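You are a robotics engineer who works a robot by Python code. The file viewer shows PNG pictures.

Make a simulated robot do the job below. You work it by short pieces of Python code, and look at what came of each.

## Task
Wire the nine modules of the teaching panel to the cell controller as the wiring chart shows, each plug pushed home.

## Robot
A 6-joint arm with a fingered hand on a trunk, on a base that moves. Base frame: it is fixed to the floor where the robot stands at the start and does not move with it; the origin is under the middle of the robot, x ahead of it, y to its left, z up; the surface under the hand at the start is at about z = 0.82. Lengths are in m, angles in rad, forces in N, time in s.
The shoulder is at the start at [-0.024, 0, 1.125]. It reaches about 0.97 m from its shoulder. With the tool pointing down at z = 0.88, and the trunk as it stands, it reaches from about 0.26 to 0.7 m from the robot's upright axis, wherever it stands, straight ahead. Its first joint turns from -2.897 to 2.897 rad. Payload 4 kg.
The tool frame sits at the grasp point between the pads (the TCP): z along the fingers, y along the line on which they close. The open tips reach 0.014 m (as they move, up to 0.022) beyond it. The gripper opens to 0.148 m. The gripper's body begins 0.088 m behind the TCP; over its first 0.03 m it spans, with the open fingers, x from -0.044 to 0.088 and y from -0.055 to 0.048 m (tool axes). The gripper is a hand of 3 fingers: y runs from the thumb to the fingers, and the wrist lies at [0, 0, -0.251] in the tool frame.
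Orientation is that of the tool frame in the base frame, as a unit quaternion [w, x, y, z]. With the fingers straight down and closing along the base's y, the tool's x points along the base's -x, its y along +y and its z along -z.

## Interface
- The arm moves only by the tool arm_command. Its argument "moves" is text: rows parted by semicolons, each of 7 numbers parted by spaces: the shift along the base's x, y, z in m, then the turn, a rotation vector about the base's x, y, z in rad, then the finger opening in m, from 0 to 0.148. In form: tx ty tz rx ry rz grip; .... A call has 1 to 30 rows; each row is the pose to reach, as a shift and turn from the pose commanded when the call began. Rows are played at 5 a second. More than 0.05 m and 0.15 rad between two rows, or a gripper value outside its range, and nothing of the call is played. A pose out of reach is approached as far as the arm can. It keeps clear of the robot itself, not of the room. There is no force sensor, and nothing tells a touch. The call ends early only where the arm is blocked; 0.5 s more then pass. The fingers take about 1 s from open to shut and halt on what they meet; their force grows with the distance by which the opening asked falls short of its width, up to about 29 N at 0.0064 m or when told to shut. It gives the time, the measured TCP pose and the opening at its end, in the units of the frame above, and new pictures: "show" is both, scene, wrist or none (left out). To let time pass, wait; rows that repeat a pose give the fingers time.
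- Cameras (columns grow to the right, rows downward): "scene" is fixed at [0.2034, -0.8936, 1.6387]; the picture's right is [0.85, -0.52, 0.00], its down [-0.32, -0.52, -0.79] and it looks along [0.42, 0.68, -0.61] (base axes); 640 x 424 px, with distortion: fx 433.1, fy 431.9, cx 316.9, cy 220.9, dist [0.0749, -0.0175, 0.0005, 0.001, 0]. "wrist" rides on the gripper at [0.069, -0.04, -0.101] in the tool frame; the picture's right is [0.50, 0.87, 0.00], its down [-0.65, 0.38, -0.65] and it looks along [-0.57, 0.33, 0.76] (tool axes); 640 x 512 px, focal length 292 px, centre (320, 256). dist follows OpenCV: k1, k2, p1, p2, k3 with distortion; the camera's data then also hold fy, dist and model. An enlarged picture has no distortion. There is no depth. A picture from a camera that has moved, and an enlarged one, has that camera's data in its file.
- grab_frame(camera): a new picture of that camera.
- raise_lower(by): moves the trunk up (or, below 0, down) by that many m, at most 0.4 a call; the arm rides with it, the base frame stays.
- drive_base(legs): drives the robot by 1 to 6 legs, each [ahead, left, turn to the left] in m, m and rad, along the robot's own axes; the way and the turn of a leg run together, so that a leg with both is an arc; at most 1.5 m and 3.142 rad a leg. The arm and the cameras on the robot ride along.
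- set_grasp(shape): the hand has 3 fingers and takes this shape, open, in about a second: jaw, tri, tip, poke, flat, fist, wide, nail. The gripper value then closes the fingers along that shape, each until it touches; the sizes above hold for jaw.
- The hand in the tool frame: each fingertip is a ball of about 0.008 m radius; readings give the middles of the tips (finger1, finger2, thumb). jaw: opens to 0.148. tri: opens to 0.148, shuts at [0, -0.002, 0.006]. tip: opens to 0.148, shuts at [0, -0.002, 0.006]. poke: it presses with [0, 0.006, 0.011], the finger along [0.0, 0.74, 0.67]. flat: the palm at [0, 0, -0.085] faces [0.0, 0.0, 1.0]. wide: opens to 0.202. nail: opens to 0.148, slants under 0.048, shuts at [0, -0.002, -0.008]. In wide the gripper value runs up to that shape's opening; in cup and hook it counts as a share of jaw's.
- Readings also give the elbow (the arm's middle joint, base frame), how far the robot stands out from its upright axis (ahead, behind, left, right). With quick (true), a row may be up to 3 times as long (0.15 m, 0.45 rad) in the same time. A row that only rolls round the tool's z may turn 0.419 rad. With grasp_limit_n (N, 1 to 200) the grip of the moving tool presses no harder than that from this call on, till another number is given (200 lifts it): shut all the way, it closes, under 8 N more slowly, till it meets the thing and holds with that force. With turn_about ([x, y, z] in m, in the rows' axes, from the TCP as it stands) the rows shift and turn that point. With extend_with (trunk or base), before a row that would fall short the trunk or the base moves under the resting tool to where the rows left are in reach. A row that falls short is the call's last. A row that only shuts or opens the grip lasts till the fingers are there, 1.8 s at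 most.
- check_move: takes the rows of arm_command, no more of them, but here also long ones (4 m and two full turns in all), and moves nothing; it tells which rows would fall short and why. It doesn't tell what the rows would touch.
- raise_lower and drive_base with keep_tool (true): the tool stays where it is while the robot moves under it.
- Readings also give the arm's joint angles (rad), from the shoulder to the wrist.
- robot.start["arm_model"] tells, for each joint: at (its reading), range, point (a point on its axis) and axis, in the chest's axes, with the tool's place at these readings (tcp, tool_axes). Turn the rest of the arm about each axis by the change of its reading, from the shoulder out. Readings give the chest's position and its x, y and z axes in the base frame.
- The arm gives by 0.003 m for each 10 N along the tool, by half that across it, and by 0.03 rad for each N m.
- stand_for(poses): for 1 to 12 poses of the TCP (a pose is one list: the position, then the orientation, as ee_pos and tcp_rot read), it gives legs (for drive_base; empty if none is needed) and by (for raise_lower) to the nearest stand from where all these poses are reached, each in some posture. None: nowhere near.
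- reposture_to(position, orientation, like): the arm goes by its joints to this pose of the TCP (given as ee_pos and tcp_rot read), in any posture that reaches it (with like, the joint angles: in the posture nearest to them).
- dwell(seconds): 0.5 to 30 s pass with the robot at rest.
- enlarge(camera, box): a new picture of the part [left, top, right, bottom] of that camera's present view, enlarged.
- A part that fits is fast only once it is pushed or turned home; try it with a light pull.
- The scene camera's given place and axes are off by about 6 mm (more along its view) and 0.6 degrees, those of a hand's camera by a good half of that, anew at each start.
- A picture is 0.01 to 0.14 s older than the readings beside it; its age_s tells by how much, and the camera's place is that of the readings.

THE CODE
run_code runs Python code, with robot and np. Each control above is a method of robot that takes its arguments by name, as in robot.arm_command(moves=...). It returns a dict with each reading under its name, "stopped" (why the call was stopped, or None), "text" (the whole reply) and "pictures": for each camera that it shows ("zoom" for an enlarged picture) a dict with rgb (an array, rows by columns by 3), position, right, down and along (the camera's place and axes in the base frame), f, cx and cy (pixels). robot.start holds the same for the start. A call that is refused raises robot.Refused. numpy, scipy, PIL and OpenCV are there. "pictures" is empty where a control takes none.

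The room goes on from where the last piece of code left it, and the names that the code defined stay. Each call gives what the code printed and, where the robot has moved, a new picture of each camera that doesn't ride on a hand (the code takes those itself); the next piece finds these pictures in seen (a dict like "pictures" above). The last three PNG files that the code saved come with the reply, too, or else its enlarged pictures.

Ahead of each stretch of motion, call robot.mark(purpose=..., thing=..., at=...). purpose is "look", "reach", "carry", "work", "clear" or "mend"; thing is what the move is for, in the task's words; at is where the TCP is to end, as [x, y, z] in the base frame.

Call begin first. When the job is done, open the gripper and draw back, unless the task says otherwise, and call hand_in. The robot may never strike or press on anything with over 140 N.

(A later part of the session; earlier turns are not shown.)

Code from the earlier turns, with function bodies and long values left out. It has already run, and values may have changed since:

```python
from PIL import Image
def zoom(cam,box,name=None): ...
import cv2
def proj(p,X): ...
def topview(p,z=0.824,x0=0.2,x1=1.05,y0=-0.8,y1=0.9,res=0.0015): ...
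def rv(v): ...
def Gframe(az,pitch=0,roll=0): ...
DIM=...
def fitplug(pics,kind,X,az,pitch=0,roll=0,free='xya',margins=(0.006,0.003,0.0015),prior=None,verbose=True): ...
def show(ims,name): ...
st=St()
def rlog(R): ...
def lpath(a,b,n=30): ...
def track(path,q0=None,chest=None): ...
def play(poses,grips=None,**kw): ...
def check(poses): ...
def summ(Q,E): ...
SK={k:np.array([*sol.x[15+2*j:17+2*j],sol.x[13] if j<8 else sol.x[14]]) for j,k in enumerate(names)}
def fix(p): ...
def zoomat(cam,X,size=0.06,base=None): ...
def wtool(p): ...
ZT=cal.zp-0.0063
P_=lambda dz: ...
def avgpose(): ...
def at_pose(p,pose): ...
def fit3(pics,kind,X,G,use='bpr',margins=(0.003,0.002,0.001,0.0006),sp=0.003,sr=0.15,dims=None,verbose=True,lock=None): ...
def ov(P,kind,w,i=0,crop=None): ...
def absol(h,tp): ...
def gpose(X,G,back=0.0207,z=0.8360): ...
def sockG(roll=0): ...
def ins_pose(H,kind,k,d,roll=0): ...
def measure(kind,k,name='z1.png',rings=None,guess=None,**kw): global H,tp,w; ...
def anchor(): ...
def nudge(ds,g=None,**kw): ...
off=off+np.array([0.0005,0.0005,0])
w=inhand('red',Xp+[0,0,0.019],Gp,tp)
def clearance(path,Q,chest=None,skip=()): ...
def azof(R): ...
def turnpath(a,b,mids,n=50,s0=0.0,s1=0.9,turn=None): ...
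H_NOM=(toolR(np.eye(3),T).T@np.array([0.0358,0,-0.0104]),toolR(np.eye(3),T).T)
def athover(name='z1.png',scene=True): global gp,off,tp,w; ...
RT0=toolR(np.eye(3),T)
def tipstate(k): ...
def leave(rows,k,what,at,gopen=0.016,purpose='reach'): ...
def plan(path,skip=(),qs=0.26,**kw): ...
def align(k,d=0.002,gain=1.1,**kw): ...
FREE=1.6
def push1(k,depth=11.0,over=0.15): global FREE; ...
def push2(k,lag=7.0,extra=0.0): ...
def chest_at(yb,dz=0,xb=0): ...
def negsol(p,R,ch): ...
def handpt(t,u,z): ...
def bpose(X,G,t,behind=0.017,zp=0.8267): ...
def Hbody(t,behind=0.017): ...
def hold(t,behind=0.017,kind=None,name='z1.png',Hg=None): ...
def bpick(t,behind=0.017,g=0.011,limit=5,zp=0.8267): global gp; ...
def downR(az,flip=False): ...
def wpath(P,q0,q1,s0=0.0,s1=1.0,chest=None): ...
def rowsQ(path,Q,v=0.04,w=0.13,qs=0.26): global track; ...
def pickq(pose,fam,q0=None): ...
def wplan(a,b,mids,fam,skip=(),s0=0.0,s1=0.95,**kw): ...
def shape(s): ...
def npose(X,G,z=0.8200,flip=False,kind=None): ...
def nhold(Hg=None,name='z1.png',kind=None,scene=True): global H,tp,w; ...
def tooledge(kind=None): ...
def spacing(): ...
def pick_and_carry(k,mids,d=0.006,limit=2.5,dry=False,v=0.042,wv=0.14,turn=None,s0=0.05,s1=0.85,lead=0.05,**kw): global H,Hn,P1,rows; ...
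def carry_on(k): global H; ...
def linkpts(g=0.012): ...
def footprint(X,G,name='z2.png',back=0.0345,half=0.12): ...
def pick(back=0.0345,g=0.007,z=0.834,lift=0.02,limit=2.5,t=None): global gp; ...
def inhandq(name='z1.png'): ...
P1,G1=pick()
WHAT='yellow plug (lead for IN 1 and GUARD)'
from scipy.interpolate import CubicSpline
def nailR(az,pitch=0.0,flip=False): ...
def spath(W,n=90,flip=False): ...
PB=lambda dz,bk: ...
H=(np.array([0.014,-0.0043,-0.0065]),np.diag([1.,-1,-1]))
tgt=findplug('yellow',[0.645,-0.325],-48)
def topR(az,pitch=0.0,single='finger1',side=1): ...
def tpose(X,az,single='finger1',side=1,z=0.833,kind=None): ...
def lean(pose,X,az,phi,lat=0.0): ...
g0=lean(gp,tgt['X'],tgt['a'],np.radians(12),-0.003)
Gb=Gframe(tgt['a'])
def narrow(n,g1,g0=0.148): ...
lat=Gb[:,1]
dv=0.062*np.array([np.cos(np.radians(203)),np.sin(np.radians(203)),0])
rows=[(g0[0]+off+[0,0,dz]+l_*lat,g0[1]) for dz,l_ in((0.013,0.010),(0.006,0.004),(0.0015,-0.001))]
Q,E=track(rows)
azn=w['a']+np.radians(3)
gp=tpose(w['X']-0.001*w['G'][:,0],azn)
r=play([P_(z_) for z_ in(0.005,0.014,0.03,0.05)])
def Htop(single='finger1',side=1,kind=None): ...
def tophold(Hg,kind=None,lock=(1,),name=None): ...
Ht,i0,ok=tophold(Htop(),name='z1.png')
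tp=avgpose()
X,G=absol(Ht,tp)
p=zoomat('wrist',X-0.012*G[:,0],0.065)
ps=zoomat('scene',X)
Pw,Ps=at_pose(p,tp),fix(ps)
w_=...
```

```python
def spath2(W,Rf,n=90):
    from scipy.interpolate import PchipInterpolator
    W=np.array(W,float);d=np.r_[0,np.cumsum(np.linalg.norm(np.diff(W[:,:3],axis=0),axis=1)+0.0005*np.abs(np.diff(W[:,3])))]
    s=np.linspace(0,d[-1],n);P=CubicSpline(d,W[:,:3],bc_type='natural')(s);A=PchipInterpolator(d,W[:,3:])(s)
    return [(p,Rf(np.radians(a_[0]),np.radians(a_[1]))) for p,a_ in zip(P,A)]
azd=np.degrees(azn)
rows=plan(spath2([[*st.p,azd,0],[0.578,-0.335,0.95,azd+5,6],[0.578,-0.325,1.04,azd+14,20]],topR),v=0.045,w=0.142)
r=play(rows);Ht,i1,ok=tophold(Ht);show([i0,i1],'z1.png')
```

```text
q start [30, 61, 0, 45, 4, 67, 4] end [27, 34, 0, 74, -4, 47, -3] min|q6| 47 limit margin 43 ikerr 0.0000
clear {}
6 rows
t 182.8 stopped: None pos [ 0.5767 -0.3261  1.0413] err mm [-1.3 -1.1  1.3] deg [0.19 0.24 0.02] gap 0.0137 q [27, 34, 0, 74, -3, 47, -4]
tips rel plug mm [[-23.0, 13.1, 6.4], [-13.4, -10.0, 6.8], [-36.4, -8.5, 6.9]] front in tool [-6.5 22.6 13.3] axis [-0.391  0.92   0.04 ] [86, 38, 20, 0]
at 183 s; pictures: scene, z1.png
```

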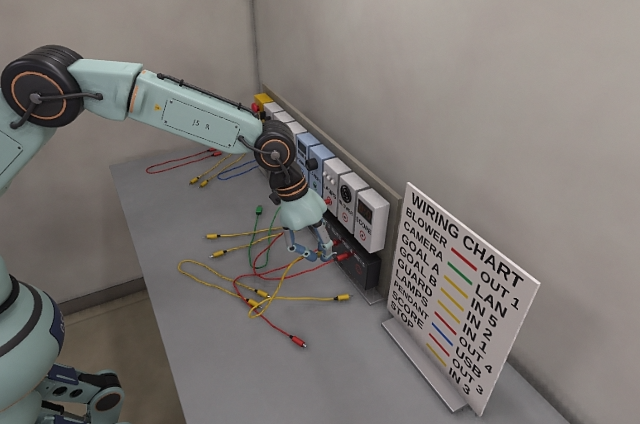

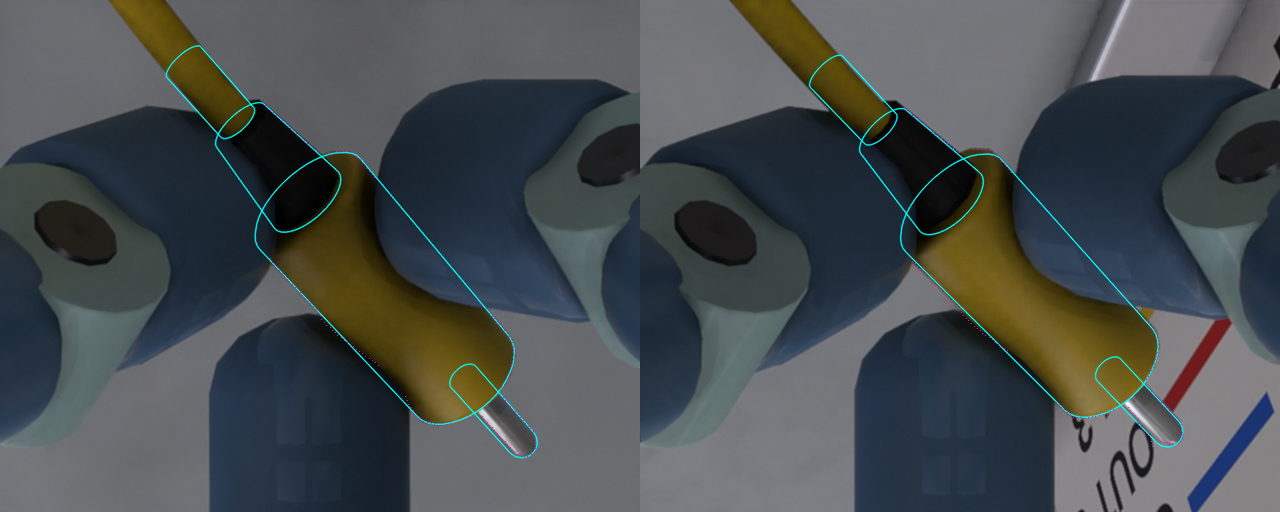

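```python
dn=(np.array([0.572,-0.338,0.8405]),topR(azn))
robot.mark(purpose='mend',thing=WHAT+': set it down, the grip creeps',at=[float(x) for x in dn[0]])
rows=plan(spath2([[*st.p,azd+14,20],[0.575,-0.333,0.94,azd+5,6],[*dn[0],azd,0]],topR),v=0.047,w=0.142)
r=play(rows);Ht,i1,ok=tophold(Ht)
r=play([(dn[0]+[0,0,z_],dn[1]) for z_ in(0,0.002,0.015,0.03)],[0.024,0.03,0.04,0.05],grasp_limit_n=200)
ps=zoomat('scene',dn[0]+[-0.03,0.06,0],0.25);show([i1,cv2.resize(ps['rgb'],(773,512))],'z1.png')
```

```text
q start [27, 34, 0, 74, -4, 47, -3] end [30, 63, 0, 49, 4, 62, 4] min|q6| 47 limit margin 47 ikerr 0.0000
clear {}
6 rows
t 186.1 stopped: None pos [ 0.5739 -0.3369  0.8409] err mm [1.9 1.1 0.4] deg [ 0.26  0.   -0.3 ] gap 0.0138 q [30, 63, 0, 48, 4, 62, 4]
tips rel plug mm [[-22.0, 12.2, 3.9], [-11.6, -10.5, 4.8], [-33.6, -9.2, 3.8]] front in tool [-5.9 21.1 11.8] axis [-0.425  0.901  0.087] [84, 26, 19, 0]
t 188.3 stopped: None pos [ 0.5733 -0.3368  0.8701] err mm [ 1.3  1.2 -0.4] deg [ 0.15 -0.05 -0.2 ] gap 0.0494 q [30, 60, 0, 50, 4, 64, 4]
at 188 s; pictures: scene, z1.png
```

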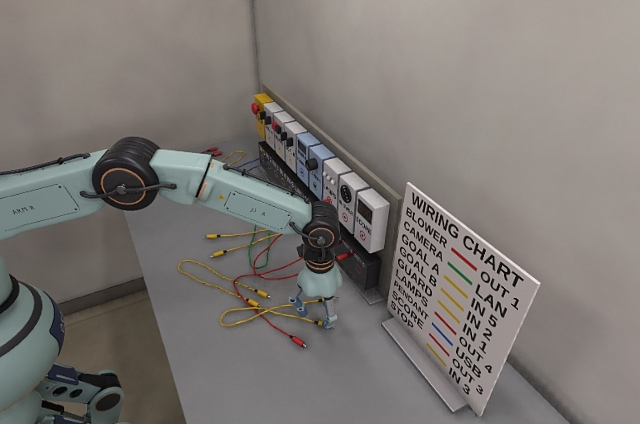

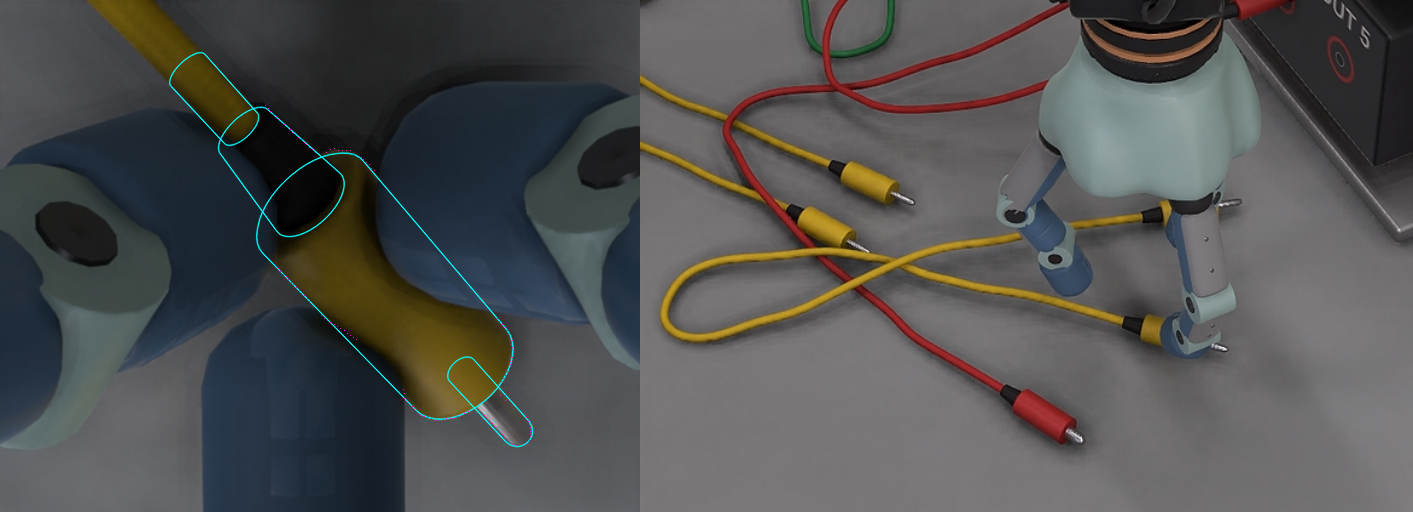

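```python
Xg,Gg=absol(Ht,(dn[0],dn[1]));tgt=dict(kind='yellow',X=np.r_[Xg[:2],0.8272],G=Gframe(np.arctan2(Gg[1,0],Gg[0,0])));tgt['a']=np.arctan2(Gg[1,0],Gg[0,0])
athover()
P=fix(zoom('wrist',[0,0,640,512]));im,g=topview(P,ZT+0.005,0.45,0.72,-0.45,-0.18,0.0005);im=im.copy()
Gb=Gframe(w['a'])
for l_ in(0.02,0.04,0.06):
    for s_ in(1,-1):
        q=w['X']-0.0205*Gb[:,0]+s_*l_*Gb[:,1];cv2.drawMarker(im,(int((g[1]-q[1])/g[2]),int((g[0]-q[0])/g[2])),(0,255,255),cv2.MARKER_CROSS,8,1)
Image.fromarray(im).save('z2.png')
```

```text
yellow front [ 0.5911 -0.3555  0.8272] az -50.3 pitch -0.0 roll 0.0 res 0.06 [[173, 0, 44, 0]] sd mm [0.13 0.06 0.01] deg [0.  0.  0.2] {}
yellow front [ 0.591  -0.3565  0.8272] az -50.3 pitch -0.0 roll 0.0 res 0.04 [[40, 0, 30, 0]] sd mm [0.17 0.27 0.01] deg [0.  0.  0.5] {}
yellow front [ 0.591  -0.3563  0.8272] az -50.3 pitch -0.0 roll 0.0 res 0.06 [[173, 0, 44, 0]] sd mm [0.11 0.06 0.01] deg [0.  0.  0.2] {}
true-cmd [0.  0.2 0.1]
tips rel plug mm [[-17.9, 28.1, 37.6], [-3.7, -24.9, 37.6], [-58.0, -11.2, 38.0]]
at 188 s; pictures: z1.png, z2.png
```

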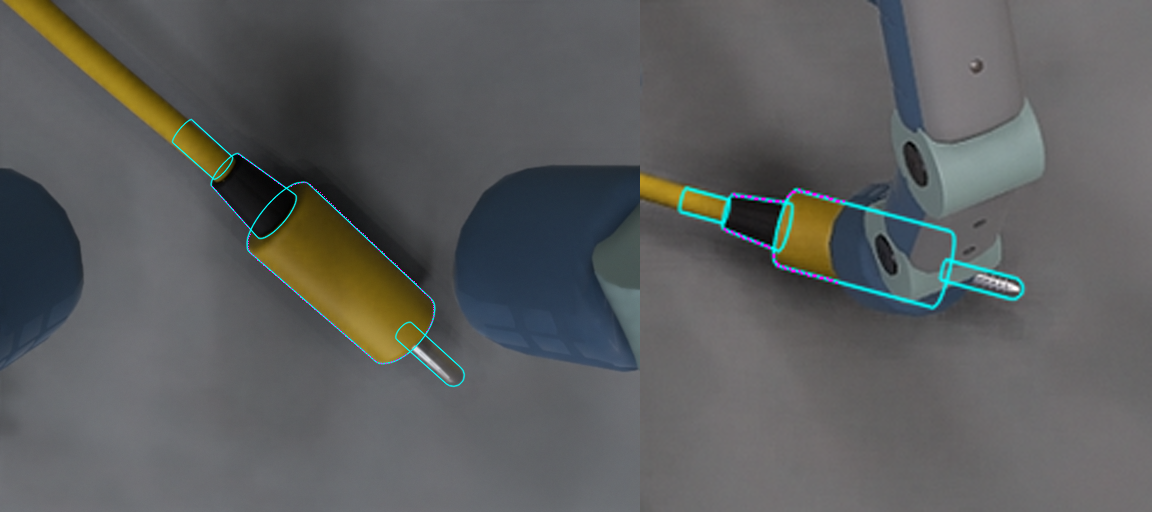

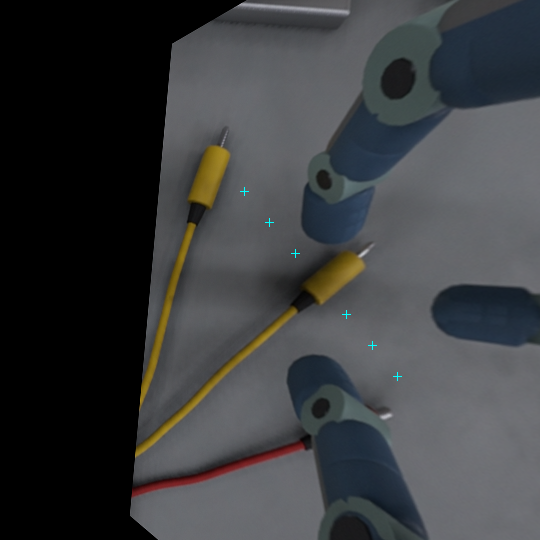

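```python
azn=w['a'];gp=tpose(w['X']-0.001*w['G'][:,0],azn,z=0.8185)
robot.mark(purpose='mend',thing=WHAT+': regrip with the nails',at=[float(x) for x in gp[0]])
shape('nail')
a=(st.p,st.R);b=P_(0.018);pth=lpath(a,b,12)[1:]
r=play(pth,[0.12,0.092,0.066,0.048,0.038,0.031,0.0275,0.024,0.024,0.024,0.024]);print(r['fingertips'])
r=play([P_(z_) for z_ in(0.009,0.003,0)]);print(r['fingertips'])
r=play([P_(0)],[0.0],grasp_limit_n=5);print(r['fingertips'])
robot.mark(purpose='carry',thing='yellow lead: lift it clear and lay it in front of IN 1 and GUARD',at=[0.60,0.28,0.822])
r=play([P_(z_) for z_ in(0.005,0.014,0.03,0.05)]);print(r['fingertips'])
def Htop(single='finger1',side=1,kind=None):
    kind=kind or tgt['kind'];X=np.array([0,0,0.8272]);p,R=tpose(X,0.0,single,side,z=0.8205,kind=kind);return R.T@(X-p),R.T
Ht,i0,ok=tophold(Htop(),name='z1.png')
```

```text
t 189.2 stopped: None pos [ 0.5734 -0.3368  0.87  ] err mm [ 1.4  1.2 -0.5] deg [ 0.21 -0.15 -0.2 ] gap 0.1424 q [30, 60, 0, 50, 4, 64, 4]
[[0.071, 0.0405, 0.006], [-0.0691, 0.0412, 0.0071], [-0.0003, -0.0816, 0.007]]
t 191.9 stopped: None pos [ 0.5742 -0.3406  0.8354] err mm [-0.7  1.3 -1.1] deg [ 0.26  0.02 -0.11] gap 0.0238 q [30, 64, 0, 47, 5, 63, -5]
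[[0.0159, 0.009, -0.0096], [-0.0155, 0.0094, -0.0089], [0.0004, -0.0197, -0.0093]]
t 192.8 stopped: None pos [ 0.5743 -0.3415  0.8203] err mm [-0.6  0.4  1.8] deg [ 0.26  0.02 -0.11] gap 0.0232 q [30, 66, 0, 46, 5, 62, -5]
[[0.0166, 0.01, -0.0079], [-0.0171, 0.0107, -0.0076], [-0.0007, -0.02, -0.0079]]
t 193.5 stopped: None pos [ 0.5747 -0.3417  0.8201] err mm [-0.2  0.2  1.6] deg [ 0.16 -0.04 -0.11] gap 0.0168 q [30, 66, 0, 46, 5, 62, -5]
[[0.0141, 0.0079, -0.0078], [-0.0131, 0.0086, -0.0081], [-0.0005, -0.0161, -0.0083]]
t 194.8 stopped: None pos [ 0.5746 -0.3403  0.8676] err mm [-0.3  1.6 -0.9] deg [ 0.16 -0.04 -0.11] gap 0.0157 q [30, 61, 0, 48, 4, 65, -5]
[[0.0141, 0.0079, -0.0078], [-0.0129, 0.0065, -0.009], [-0.0002, -0.015, -0.0086]]
tips rel plug mm [[-19.5, 12.3, 0.6], [-9.1, -12.7, 1.7], [-34.0, -10.5, 1.5]] front in tool [-5.4 20.2 -7.3] axis [-0.433  0.902 -0.008] [78, 0, 19, 0]
at 195 s; pictures: scene, z1.png
```

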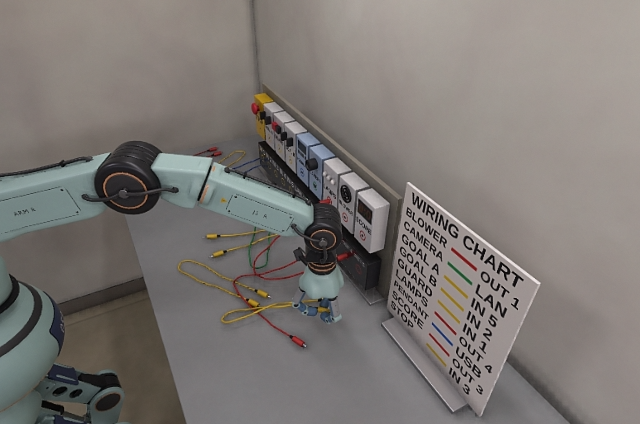

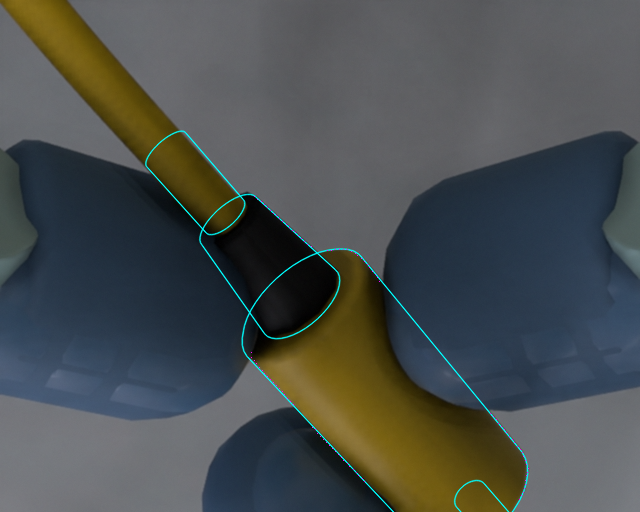

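```python
def tophold(Hg,kind=None,lock=(1,),name=None):
    kind=kind or tgt['kind'];P=wtool(zoom('wrist',[240,195,400,323]))
    w_=fit3([P],kind,Hg[0],Hg[1],use='bpr',margins=(0.004,0.003,0.002,0.001,0.0006),sr=0.2,verbose=False,lock=list(lock))
    n=[len(e) for e in w_['E'][0]];Gt=w_['G'];up=-np.array([0,0,1.]);lf=np.cross(up,Gt[:,0]);lf/=np.linalg.norm(lf);Gt=np.stack([Gt[:,0],lf,np.cross(Gt[:,0],lf)],1)
    print('tips rel plug mm',np.round((np.array(st.r['fingertips'])-w_['X'])@Gt*1000,1).tolist(),'front in tool',np.round(w_['X']*1000,1),'axis',np.round(Gt[:,0],3),n)
    im=ov(P,kind,w_,0)
    if name: show([im],name)
    return (w_['X'],Gt),im,n[0]>25
Ht,i0,ok=tophold(Ht)
azd=np.degrees(azn)
rows=plan(spath2([[*st.p,azd,0],[0.573,-0.332,0.97,azd+6,10],[0.575,-0.32,1.10,azd+18,28],[0.578,-0.315,1.22,azd+28,42]],topR),v=0.046,w=0.142)
r=play(rows);Ht,i1,ok=tophold(Ht);show([i0,i1],'z1.png')
```

```text
tips rel plug mm [[-19.5, 12.3, 0.5], [-9.0, -12.7, 1.8], [-33.9, -10.6, 1.3]] front in tool [-5.4 20.1 -7.2] axis [-0.435  0.901  0.   ] [90, 34, 19, 0]
q start [30, 61, 0, 47, 4, 65, -5] end [32, 15, 0, 84, 17, 34, -42] min|q6| 34 limit margin 45 ikerr 0.0000
clear {}
10 rows
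t 197.1 stopped: None pos [ 0.5776 -0.3141  1.2182] err mm [-0.4  0.9 -1.8] deg [ 0.07 -0.04 -0.04] gap 0.0158 q [32, 14, 0, 84, 17, 34, -41]
tips rel plug mm [[-20.8, 12.7, 3.4], [-10.5, -12.5, 2.9], [-35.3, -9.9, 2.8]] front in tool [-6.  21.3 -6.2] axis [-0.416  0.909 -0.013] [79, 36, 17, 0]
at 197 s; pictures: scene, z1.png
```

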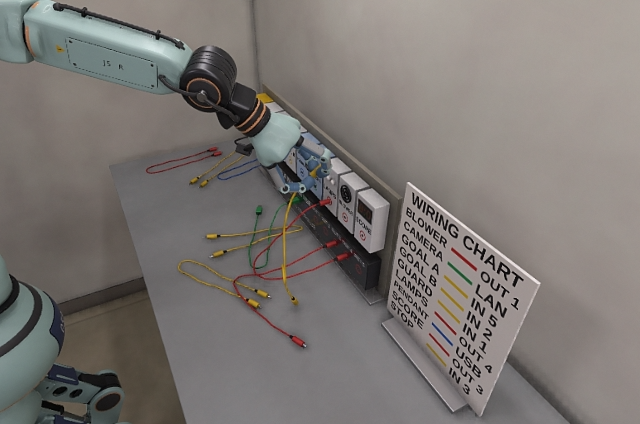

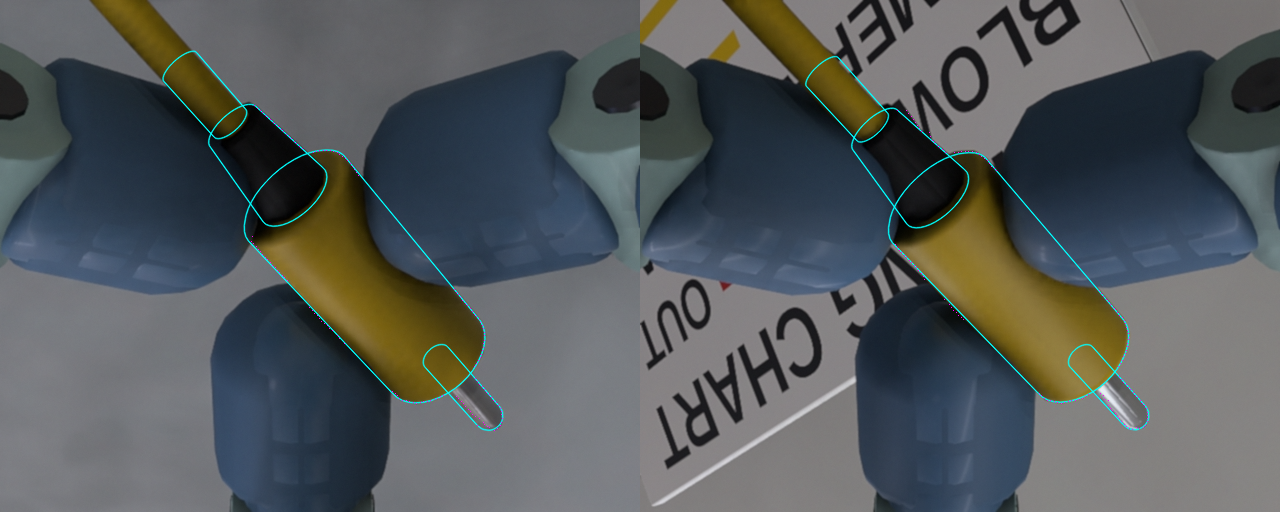

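```python
ps=zoom('scene',[190,150,430,330]);Image.fromarray(ps['rgb']).save('z1.png');P=fix(ps)
c=zoom('wrist',[0,0,640,512]);Image.fromarray(c['rgb']).save('z2.png')
for z_ in(0.82,0.9,1.0,1.1,1.2): print(z_,proj(P,np.array([0.55,-0.305,z_])).round())
```

```text
0.82 [305. 400.]
0.9 [304. 347.]
1.0 [303. 272.]
1.1 [302. 186.]
1.2 [300.  87.]
at 197 s; pictures: z1.png, z2.png
```

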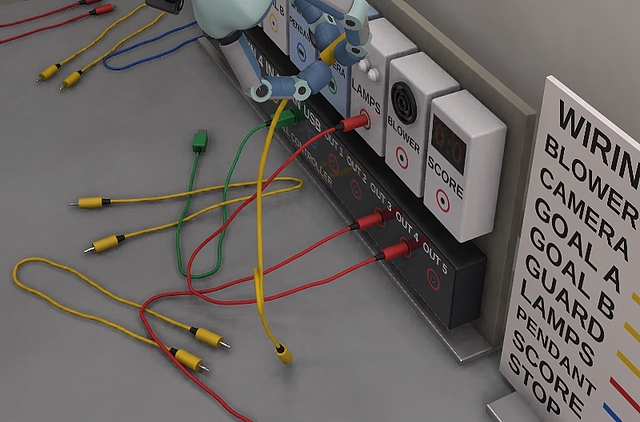

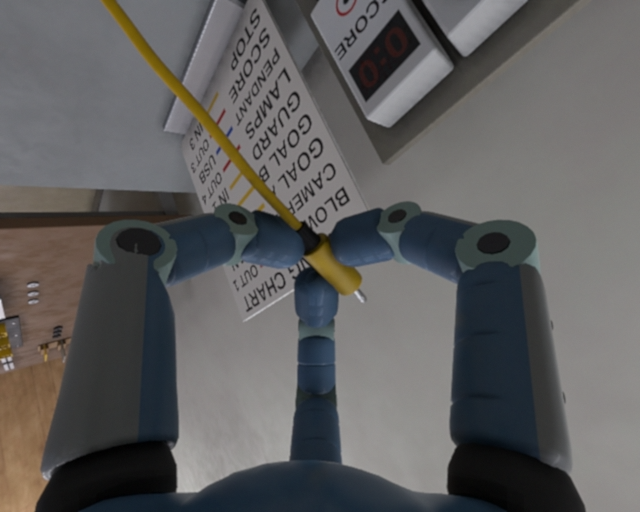

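```python
W=[[*st.p,azd+28,42],[0.555,-0.275,1.305,-15,45],[0.525,-0.14,1.34,-8,45],[0.535,0.03,1.34,-2,45],[0.595,0.155,1.315,2,45],[0.635,0.20,1.275,2,45]]
rows=plan(spath2(W,topR),v=0.045,w=0.142)
r=play(rows);Ht,i2,ok=tophold(Ht)
ps=zoom('scene',[130,20,430,260]);show([i2,cv2.resize(ps['rgb'],(773,512))],'z1.png');P=fix(ps)
for z_ in(0.82,0.86,0.9): print(z_,(proj(P,np.array([0.605,0.20,z_]))*[773/P['rgb'].shape[1],512/P['rgb'].shape[0]]+[640,0]).round())
```

```text
q start [32, 15, 0, 84, 17, 34, -42] end [-24, 14, 0, 76, -26, 42, 10] min|q6| 34 limit margin 52 ikerr 0.0000
clear {}
16 rows
t 200.9 stopped: None pos [0.6346 0.2006 1.277 ] err mm [-0.4  0.6  2. ] deg [ 0.28  0.22 -0.04] gap 0.0151 q [-24, 14, 0, 76, -26, 43, 10]
tips rel plug mm [[-20.6, 12.5, 2.9], [-10.0, -12.6, 1.1], [-33.3, -9.5, 1.6]] front in tool [-5.8 20.9 -6.6] axis [-0.427  0.904 -0.005] [98, 35, 19, 0]
0.82 [935. 399.]
0.86 [932. 377.]
0.9 [929. 354.]
at 201 s; pictures: scene, z1.png
```

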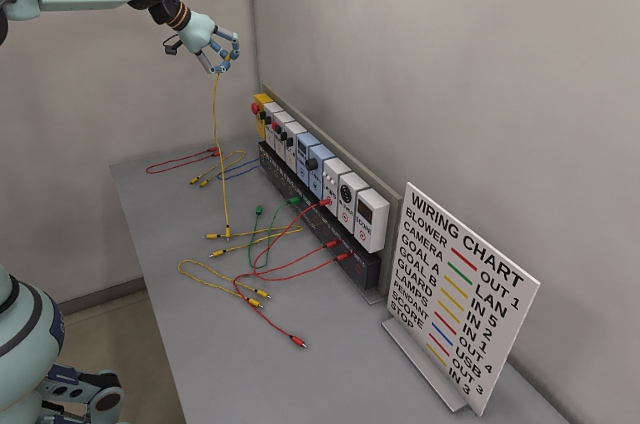

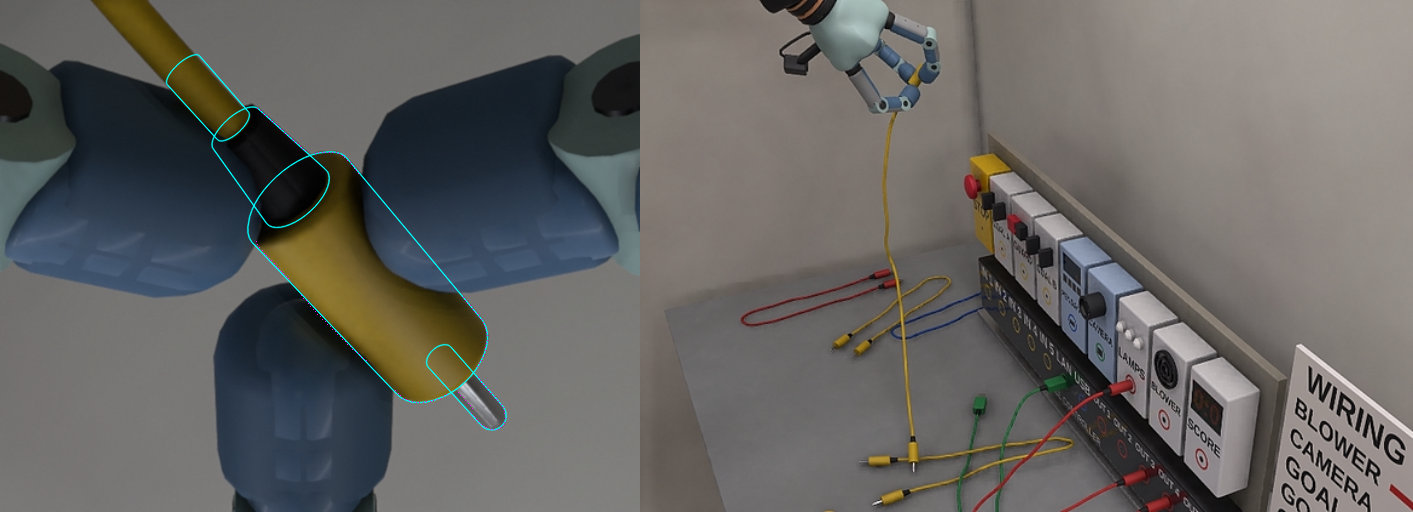

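```python
ps=zoom('scene',[170,170,310,262]);Image.fromarray(ps['rgb']).save('z1.png');P=fix(ps)
c=zoom('wrist',[0,0,640,512]);Image.fromarray(c['rgb']).save('z2.png')
ps2=zoom('scene',[150,60,330,250]);Image.fromarray(ps2['rgb']).save('z3.png')
```

```text
at 201 s; pictures: z1.png, z2.png, z3.png
```

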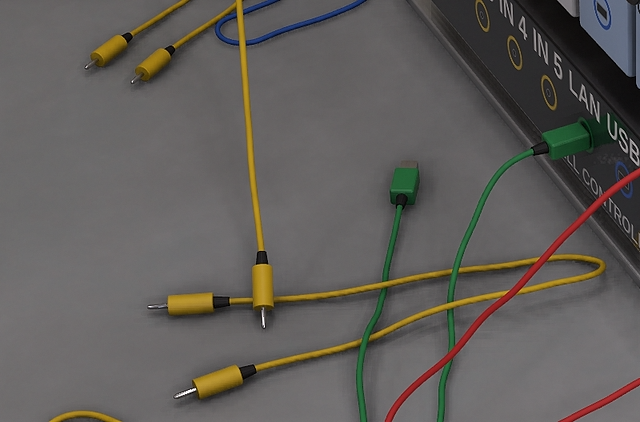

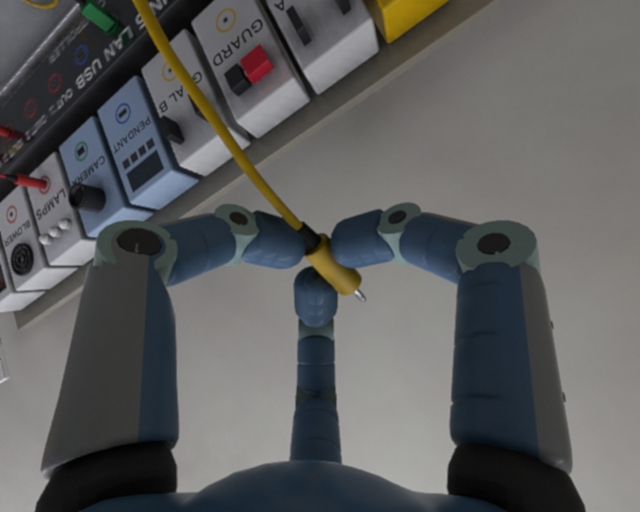

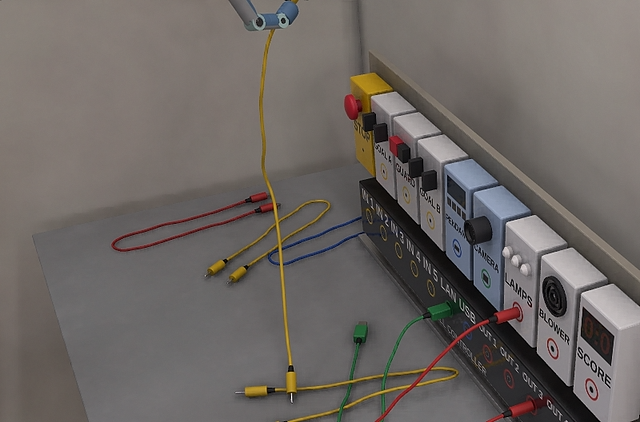

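```python
a=(st.p,st.R);b=(np.array([0.648,0.215,1.405]),topR(np.radians(2),np.radians(52)))
pth=[(a[0]+(b[0]-a[0])*f_,rv(rlog(b[1]@a[1].T)*f_)@a[1]) for f_ in(0.12,0.32,0.52,0.68,0.8,0.89,0.96,1.0)]
Q,E=track(pth);summ(Q,E)
r=play(pth);Ht,i2,ok=tophold(Ht)
ps=zoom('scene',[150,60,330,250]);Image.fromarray(ps['rgb']).save('z1.png');P=fix(ps)
for z_ in(0.82,0.86,0.9): print(z_,proj(P,np.array([0.615,0.215,z_])).round())
```

```text
q start [-24, 14, 0, 74, -26, 44, 10] end [-27, 17, 0, 54, -26, 55, 5] min|q6| 44 limit margin 52 ikerr 0.0000
t 203.2 stopped: None pos [0.6476 0.2169 1.4054] err mm [-0.4  1.9  0.4] deg [0.18 0.21 0.12] gap 0.015 q [-27, 17, 0, 54, -26, 55, 5]
tips rel plug mm [[-20.1, 11.7, 1.6], [-9.4, -13.0, 2.1], [-32.6, -9.7, 2.6]] front in tool [-5.6 20.4 -7.7] axis [-0.433  0.899 -0.069] [102, 38, 20, 0]
0.82 [316. 320.]
0.86 [313. 297.]
0.9 [310. 273.]
at 204 s; pictures: scene, z1.png
```

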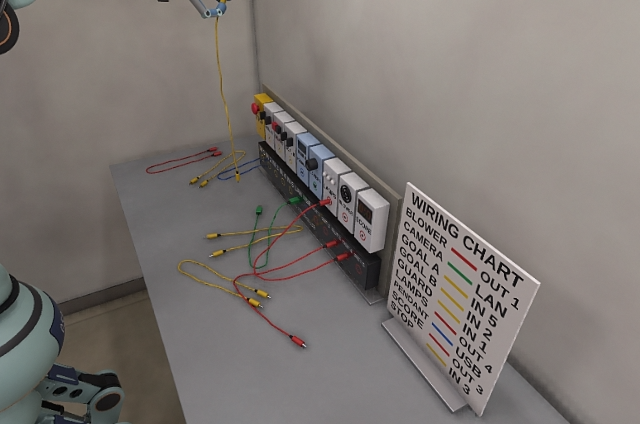

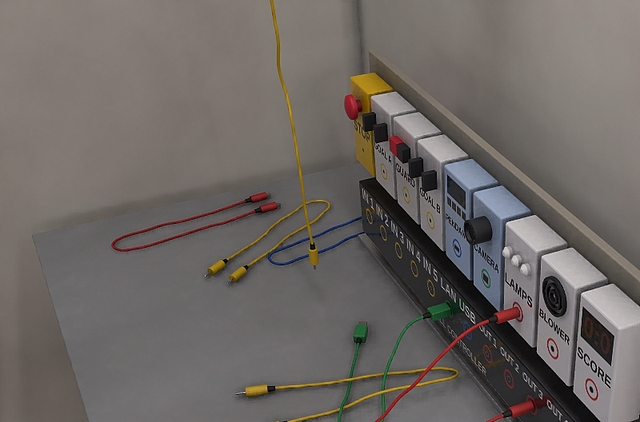

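```python
dn=(np.array([0.585,0.285,0.8215]),topR(np.radians(-4)))
W=[[*st.p,2,52],[0.64,0.211,1.35,2,50],[0.585,0.203,1.27,0,42],[0.50,0.203,1.17,-2,30],[0.445,0.235,1.07,-4,18],[0.455,0.28,0.98,-4,9],[0.515,0.29,0.90,-4,2],[0.575,0.286,0.85,-4,0],[0.585,0.285,0.829,-4,0]]
rows=plan(spath2(W,topR),v=0.038,w=0.142)
r=play(rows+[dn]);Ht,i2,ok=tophold(Ht)
ps=zoomat('scene',[0.52,0.24,0.83],0.33);show([i2,cv2.resize(ps['rgb'],(773,512))],'z1.png')
```

```text
q start [-27, 17, 0, 54, -26, 55, 5] end [-25, 60, 0, 55, -4, 58, 7] min|q6| 43 limit margin 41 ikerr 0.0000
clear {}
21 rows
t 212.4 stopped: None pos [0.5855 0.2854 0.8224] err mm [0.5 0.4 0.9] deg [0.  0.  0.1] gap 0.0152 q [-25, 61, 0, 54, -4, 57, 7]
tips rel plug mm [[-21.9, 12.3, 3.7], [-12.3, -11.6, 3.5], [-34.7, -8.7, 4.6]] front in tool [-6.4 22.2 -6.6] axis [-0.407  0.909 -0.091] [81, 33, 21, 0]
at 212 s; pictures: scene, z1.png
```

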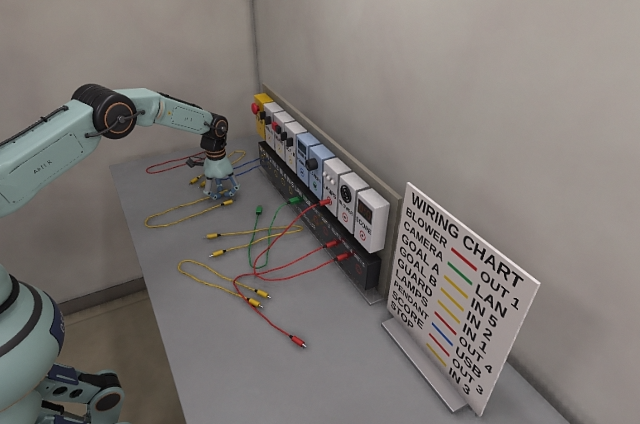

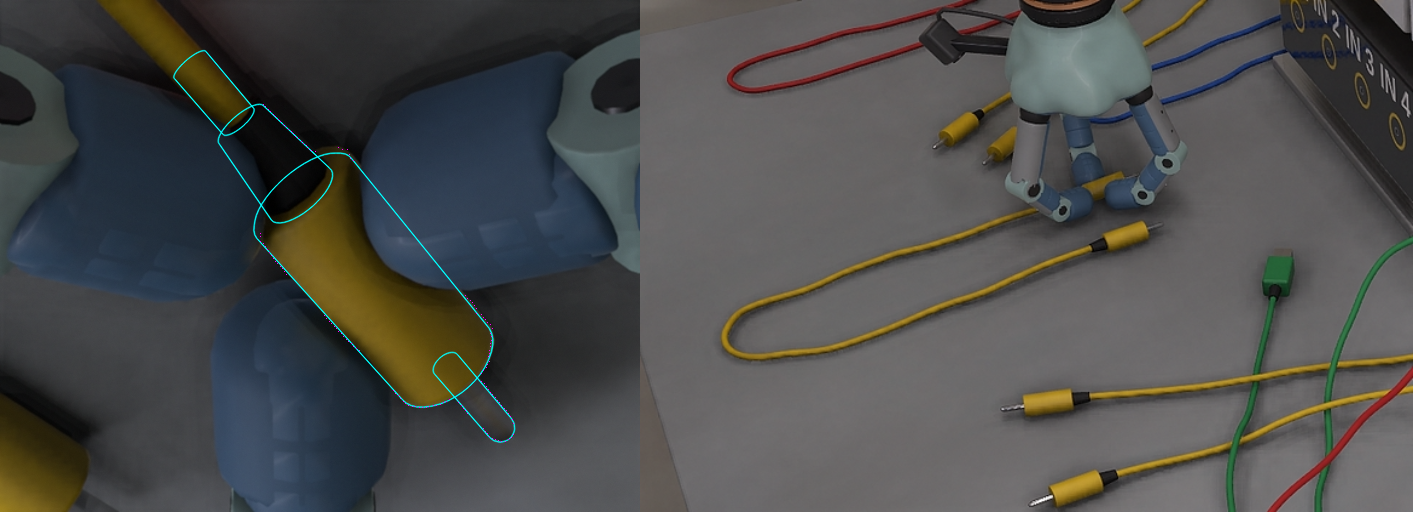

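```python
def setdown_release(dn,up=0.045):
    robot.mark(purpose='clear',thing=WHAT,at=[float(x) for x in dn[0]+[0,0,up]])
    return play([(dn[0]+[0,0,z_],dn[1]) for z_ in(0.0,0.001,0.008,0.027,up)],[0.024,0.028,0.034,0.045,0.06],grasp_limit_n=200)
def to_relief(mids=None,dz=0.017,name='z1.png'):
    global gp,rows
    gp=gpose(tgt['X'],tgt['G'],back=0.0345+DIM[tgt['kind']]['L']-0.028,z=0.834);hov=(gp[0]+[0,0,dz],gp[1])
    rows=wplan((st.p,st.R),hov,mids or [st.p+[0,0,0.02],hov[0]+[0,0,0.035]],-1,w=0.125)
    print(check(rows).split('\n')[0])
    robot.mark(purpose='reach',thing=WHAT,at=[float(x) for x in gp[0]])
    shape('jaw');gs=narrow(len(rows),0.016);print(np.round(gs,3))
    r=play(rows,gs);print(r['fingertips']);athover(name)
WHAT='yellow plug for IN 1'
Xg,Gg=absol(Ht,dn);setdown_release(dn)
azg=np.degrees(np.arctan2(Gg[1,0],Gg[0,0]))
P=at_pose(zoomat('wrist',Xg-0.014*Gg[:,0],0.075),avgpose());tgt=fitplug([P],'yellow',np.r_[Xg[:2],0.8272],np.radians(azg),margins=(0.008,0.004,0.002));tgt['kind']='yellow'
to_relief()
footprint(w['X'],w['G']);None
```

```text
t 214.5 stopped: None pos [0.5841 0.2867 0.8675] err mm [-0.9  1.7  1. ] deg [0.  0.  0.1] gap 0.0558 q [-25, 57, 0, 55, -4, 61, 7]
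yellow front [0.6063 0.2879 0.8272] az -2.8 pitch 0.0 roll 0.0 med res mm 0.09 [350] {}
q start [-25, 57, 0, 56, -4, 61, 7] end [-37, 50, 0, 103, 53, -45, 37] min|q6| 1 limit margin 42 ikerr 0.0000
clear {'table': (0.044, 'palm', 1.0)}
16 rows
every row is in reach
t 215.4 stopped: None pos [0.5842 0.2865 0.8673] err mm [-0.8  1.5  0.8] deg [0.  0.  0.1] gap 0.1409 q [-25, 57, 0, 55, -4, 61, 7]
[[0.0703, 0.0408, 0.0058], [-0.0693, 0.0407, 0.0053], [0.0001, -0.0798, 0.0068]]
[0.126 0.104 0.082 0.06  0.046 0.036 0.029 0.025 0.022 0.016 0.016 0.016 0.016 0.016 0.016 0.016]
t 219.0 stopped: None pos [0.572  0.288  0.8504] err mm [ 0.1 -1.6 -0.6] deg [0.14 0.12 0.09] gap 0.0165 q [-36, 50, 0, 103, 54, -45, 36]
[[0.0133, 0.0078, 0.0056], [-0.014, 0.0077, 0.0056], [0.0, -0.0158, 0.0062]]
yellow front [0.607  0.2881 0.8272] az -3.0 pitch -0.0 roll 0.0 res 0.04 [[121, 0, 12, 0]] sd mm [0.1  0.07 0.01] deg [0.  0.  0.2] {}
yellow front [0.6092 0.2877 0.8272] az -1.7 pitch -0.0 roll 0.0 res 0.10 [[61, 0, 0, 0]] sd mm [0.16 0.23 0.01] deg [0. 0. 1.] {}
yellow front [0.6089 0.2878 0.8272] az -2.9 pitch -0.0 roll 0.0 res 0.05 [[121, 0, 12, 0]] sd mm [0.09 0.08 0.01] deg [0.  0.  0.2] {}
true-cmd [ 1.2 -0.3  0.4]
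tips rel plug mm [[-22.5, -0.3, 33.8], [-35.8, -13.9, 14.2], [-35.1, 13.4, 14.2]]
at 219 s; pictures: scene, z1.png, z2.png
```

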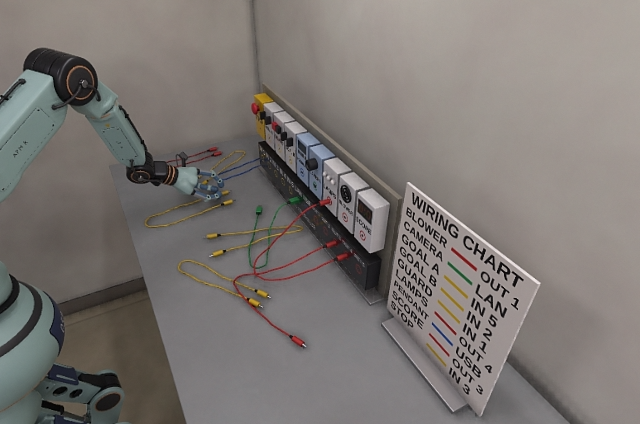

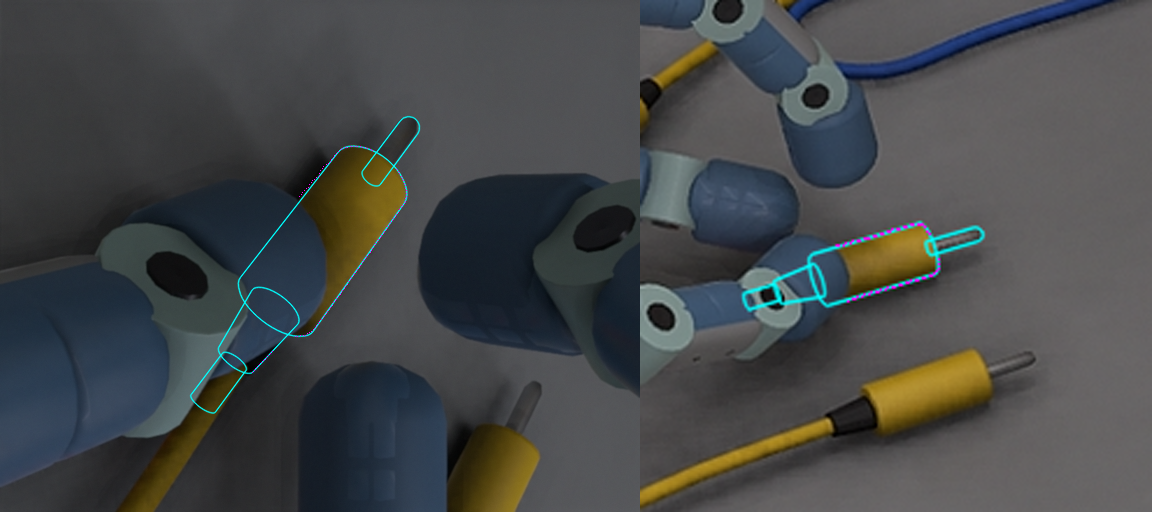

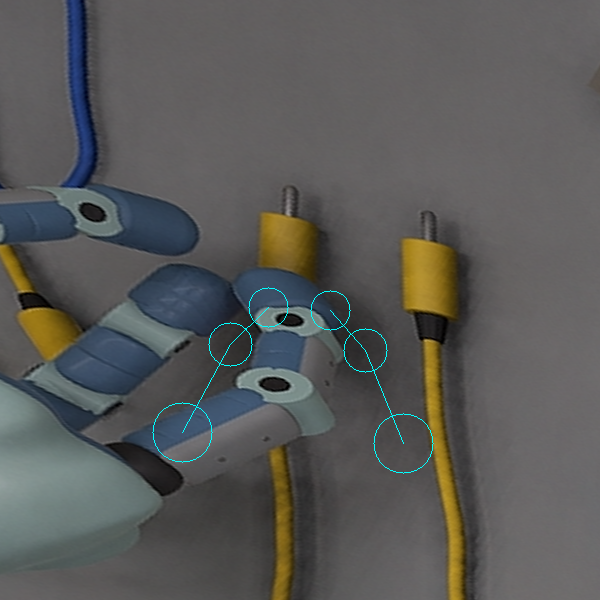

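```python
def grab_and_bring(k,mids,d=0.006,limit=2.5,v=0.042,wv=0.14,turn=None,s0=0.05,s1=0.85,lead=0.04,dz=0.0,**kw):
    global H,rows,Hn,P1
    kind=tgt['kind'];kw.setdefault('back',0.0345+DIM[kind]['L']-0.028)
    P1,G1=pick(**kw);Hn=(H_NOM[0]+RT0.T@np.array([DIM[kind]['L']-0.028+(0.0007 if 'w' in DIM[kind] else 0),0,0]),H_NOM[1])
    e_=ins_pose(Hn,kind,k,d);e_=(e_[0]+[0,0,dz],e_[1])
    path=turnpath(P1[-1],e_,[P1[-1][0]+[0,0,0.03]]+[np.array(m) for m in mids]+[e_[0]-lead*sockG()[:,0]+[0,0,0.006]],s0=s0,s1=s1,turn=turn,n=60)
    rows=plan(path,v=v,w=wv);c_=check(P1[-1:]+rows).split('\n')[0];print(c_)
    if 'every row' not in c_: return
    play(P1[:6],G1[:6],grasp_limit_n=limit);print(st.r['fingertips'],'spacing %.1f'%spacing())
    if st.r['finger_gap']>0.012 or spacing()>21.0:
        inhandq('z1.png');print('PINCH DOUBTFUL, not carried');return
    return bring(k)
def bring(k):
    global H
    robot.mark(purpose='carry',thing=WHAT,at=[float(x) for x in rows[-1][0]])
    play(P1[6:])
    if not inhandq('z2.png'): print('NOT IN HAND');return
    r=play(rows)
    if not inhandq('z2.png'): print('LOST');return
    H=Hn;e=measure(tgt['kind'],k,margins=(0.005,0.004,0.003,0.002,0.001,0.0006),use='bpr');anchor();print(tipstate(k));return e
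k='IN1';e=grab_and_bring(k,[[0.63,0.31,0.905]])
```

```text
q start [-37, 50, 0, 103, 54, -44, 36] end [-33, 56, 0, 72, 80, -33, 0] min|q6| 33 limit margin 44 ikerr 0.0000
clear {'panel': (0.032, 'tips', 1.0), 'table': (0.047, 'palm', 0.0)}
6 rows
every row is in reach
t 220.3 stopped: None pos [0.5715 0.2912 0.8356] err mm [-1.7  1.4  1.6] deg [0.12 0.07 0.21] gap 0.0084 q [-36, 52, 0, 102, 52, -45, 38]
[[0.0077, 0.0058, 0.0039], [-0.0094, 0.0075, 0.0052], [0.0004, -0.0105, 0.0053]] spacing 20.5
t 221.2 stopped: None pos [0.5727 0.2891 0.8545] err mm [-0.5 -0.7  0.5] deg [0.06 0.23 0.27] gap 0.0084 q [-36, 50, 0, 103, 54, -44, 36]
front in hand mm [ 36.8  -1.9 -12.2] pitch up -2.4 yaw -1.5 [76, 36, 13, 0] pair [ 1.5 -0.4 -8. ] top [ 8.2 -0.9  4.6] spacing 19.4
t 222.8 stopped: None pos [0.7041 0.3261 0.9075] err mm [-1.3 -0.8  1.4] deg [0.02 0.37 0.12] gap 0.0083 q [-33, 56, 0, 72, 81, -33, 0]
front in hand mm [34.2 -0.5 -8.4] pitch up -2.0 yaw -3.3 [73, 33, 14, 0] pair [ 1.1 -0.3 -7.4] top [8.6 0.6 5.4] spacing 19.6
true [0.7057 0.3257 0.9086] true-cmd mm [ 0.31 -1.19  2.57] [-0.15  0.32  0.07] 4
yellow front [0.7418 0.3215 0.8985] az -4.1 pitch 2.9 roll -0.2 res 0.11 [[73, 32, 15, 0], [48, 21, 0, 0]] sd mm [0.12 0.08 0.08] deg [0.  0.5 0.4] {}
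tips rel plug mm [[-26.8, 2.1, 16.8], [-34.9, -8.6, 4.1], [-35.1, 10.9, 4.9]]
TIP rel socket mm [-5.15 -2.58  3.56] front gap 18.83 roll,pitch(down+),yaw [-0.2 -2.9  0.1]
(array([-5.1512, -2.5796,  3.5562]), array([-50.7921,  -2.6853,   1.2364]))
at 223 s; pictures: scene, z2.png, z1.png
```

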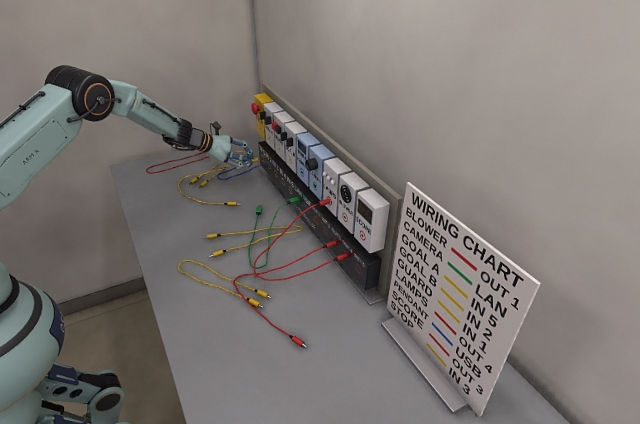

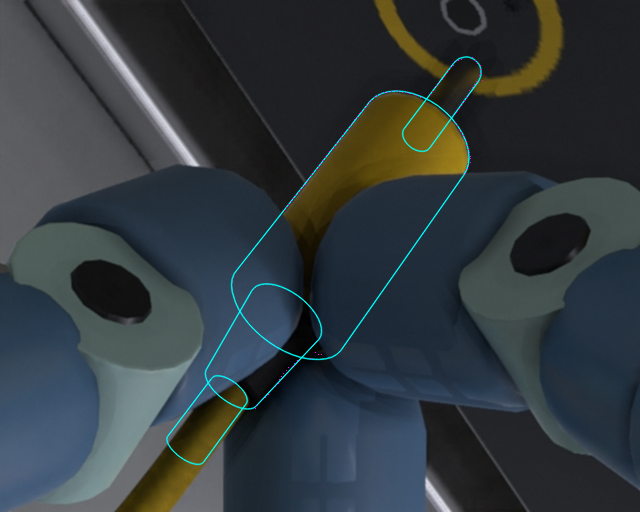

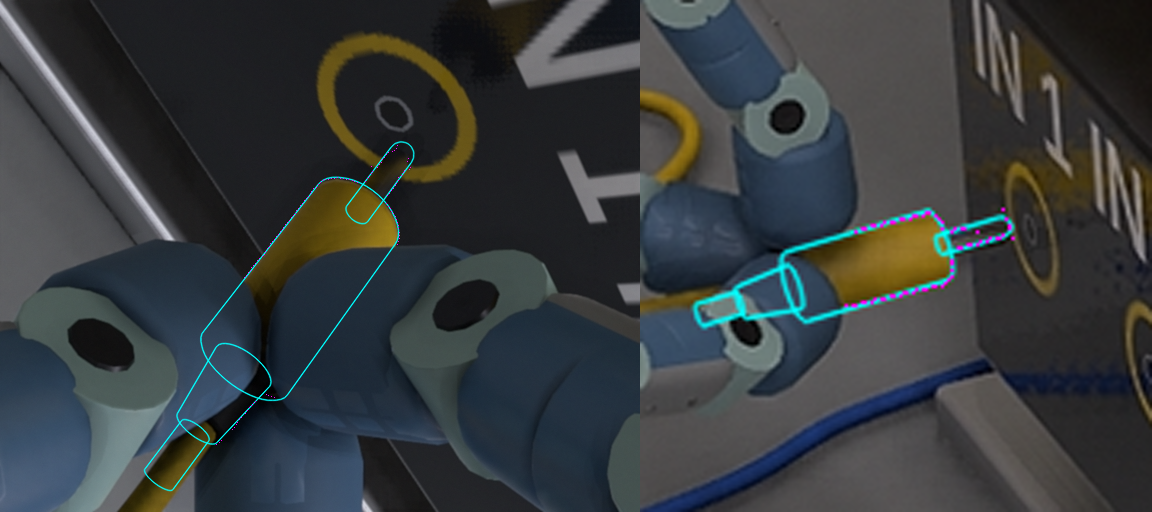

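```python
def push1(k,depth=11.0,over=0.1,limit=5):
    global FREE
    FREE=(tp[0]-st.p)@sockG()[:,0]*1000
    tip,tail=tipstate(k);d=-tip[0];c=-tip[1:]*(1+over);s=-tail[1:];kind=tgt['kind']
    robot.mark(purpose='work',thing=WHAT+': push into '+k,at=[float(x) for x in ins_pose(H,kind,k,-DIM[kind]['pl'])[0]])
    rows=[[max(0,d-3.0),c[0],c[1]],[d-0.8,c[0],c[1]],[d+2.0,c[0],c[1]],[d+2+(depth-2)*0.45,(c[0]+s[0])/2,c[1]],[d+depth,s[0],(c[1]+s[1])/2]]
    r=nudge(rows,grasp_limit_n=limit);print(r['fingertips']);measure(kind,k,use='br',guess=(SK[k]-(DIM[kind]['pl']-0.0055)*sockG()[:,0],sockG()),margins=(0.005,0.004,0.003,0.002,0.001,0.0006))
    print('lag %.1f'%(FREE-(tp[0]-st.p)@sockG()[:,0]*1000),tipstate(k))
push1(k,depth=10.0)
```

```text
t 224.3 stopped: None pos [0.7133 0.3312 0.9046] err mm [-7.4  2.8  1.1] deg [-0.01  0.53  0.35] gap 0.0095 q [-32, 58, 0, 68, 84, -32, -4]
[[0.006, 0.0029, 0.0032], [-0.0105, 0.0038, 0.0048], [0.0002, -0.0108, 0.0047]]
true [0.715  0.3304 0.9047] true-cmd mm [-5.75  1.97  1.2 ] [-0.08  0.56  0.28] 4
yellow front [0.7475 0.325  0.8926] az -10.1 pitch 0.2 roll 0.0 res 0.06 [[55, 0, 7, 0], [45, 0, 0, 0]] sd mm [0.16 0.12 0.18] deg [0.  0.9 0.6] {}
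tips rel plug mm [[-26.6, 0.7, 15.8], [-32.2, -9.0, 3.6], [-33.1, 9.0, 5.2]]
TIP rel socket mm [ 0.28 -0.1  -3.03] front gap 13.35 roll,pitch(down+),yaw [-0.  -0.2 -5.8]
lag 6.3 (array([ 0.2787, -0.1025, -3.0343]), array([-45.1834,   4.553 ,  -3.1763]))
at 224 s; pictures: scene, z1.png
```

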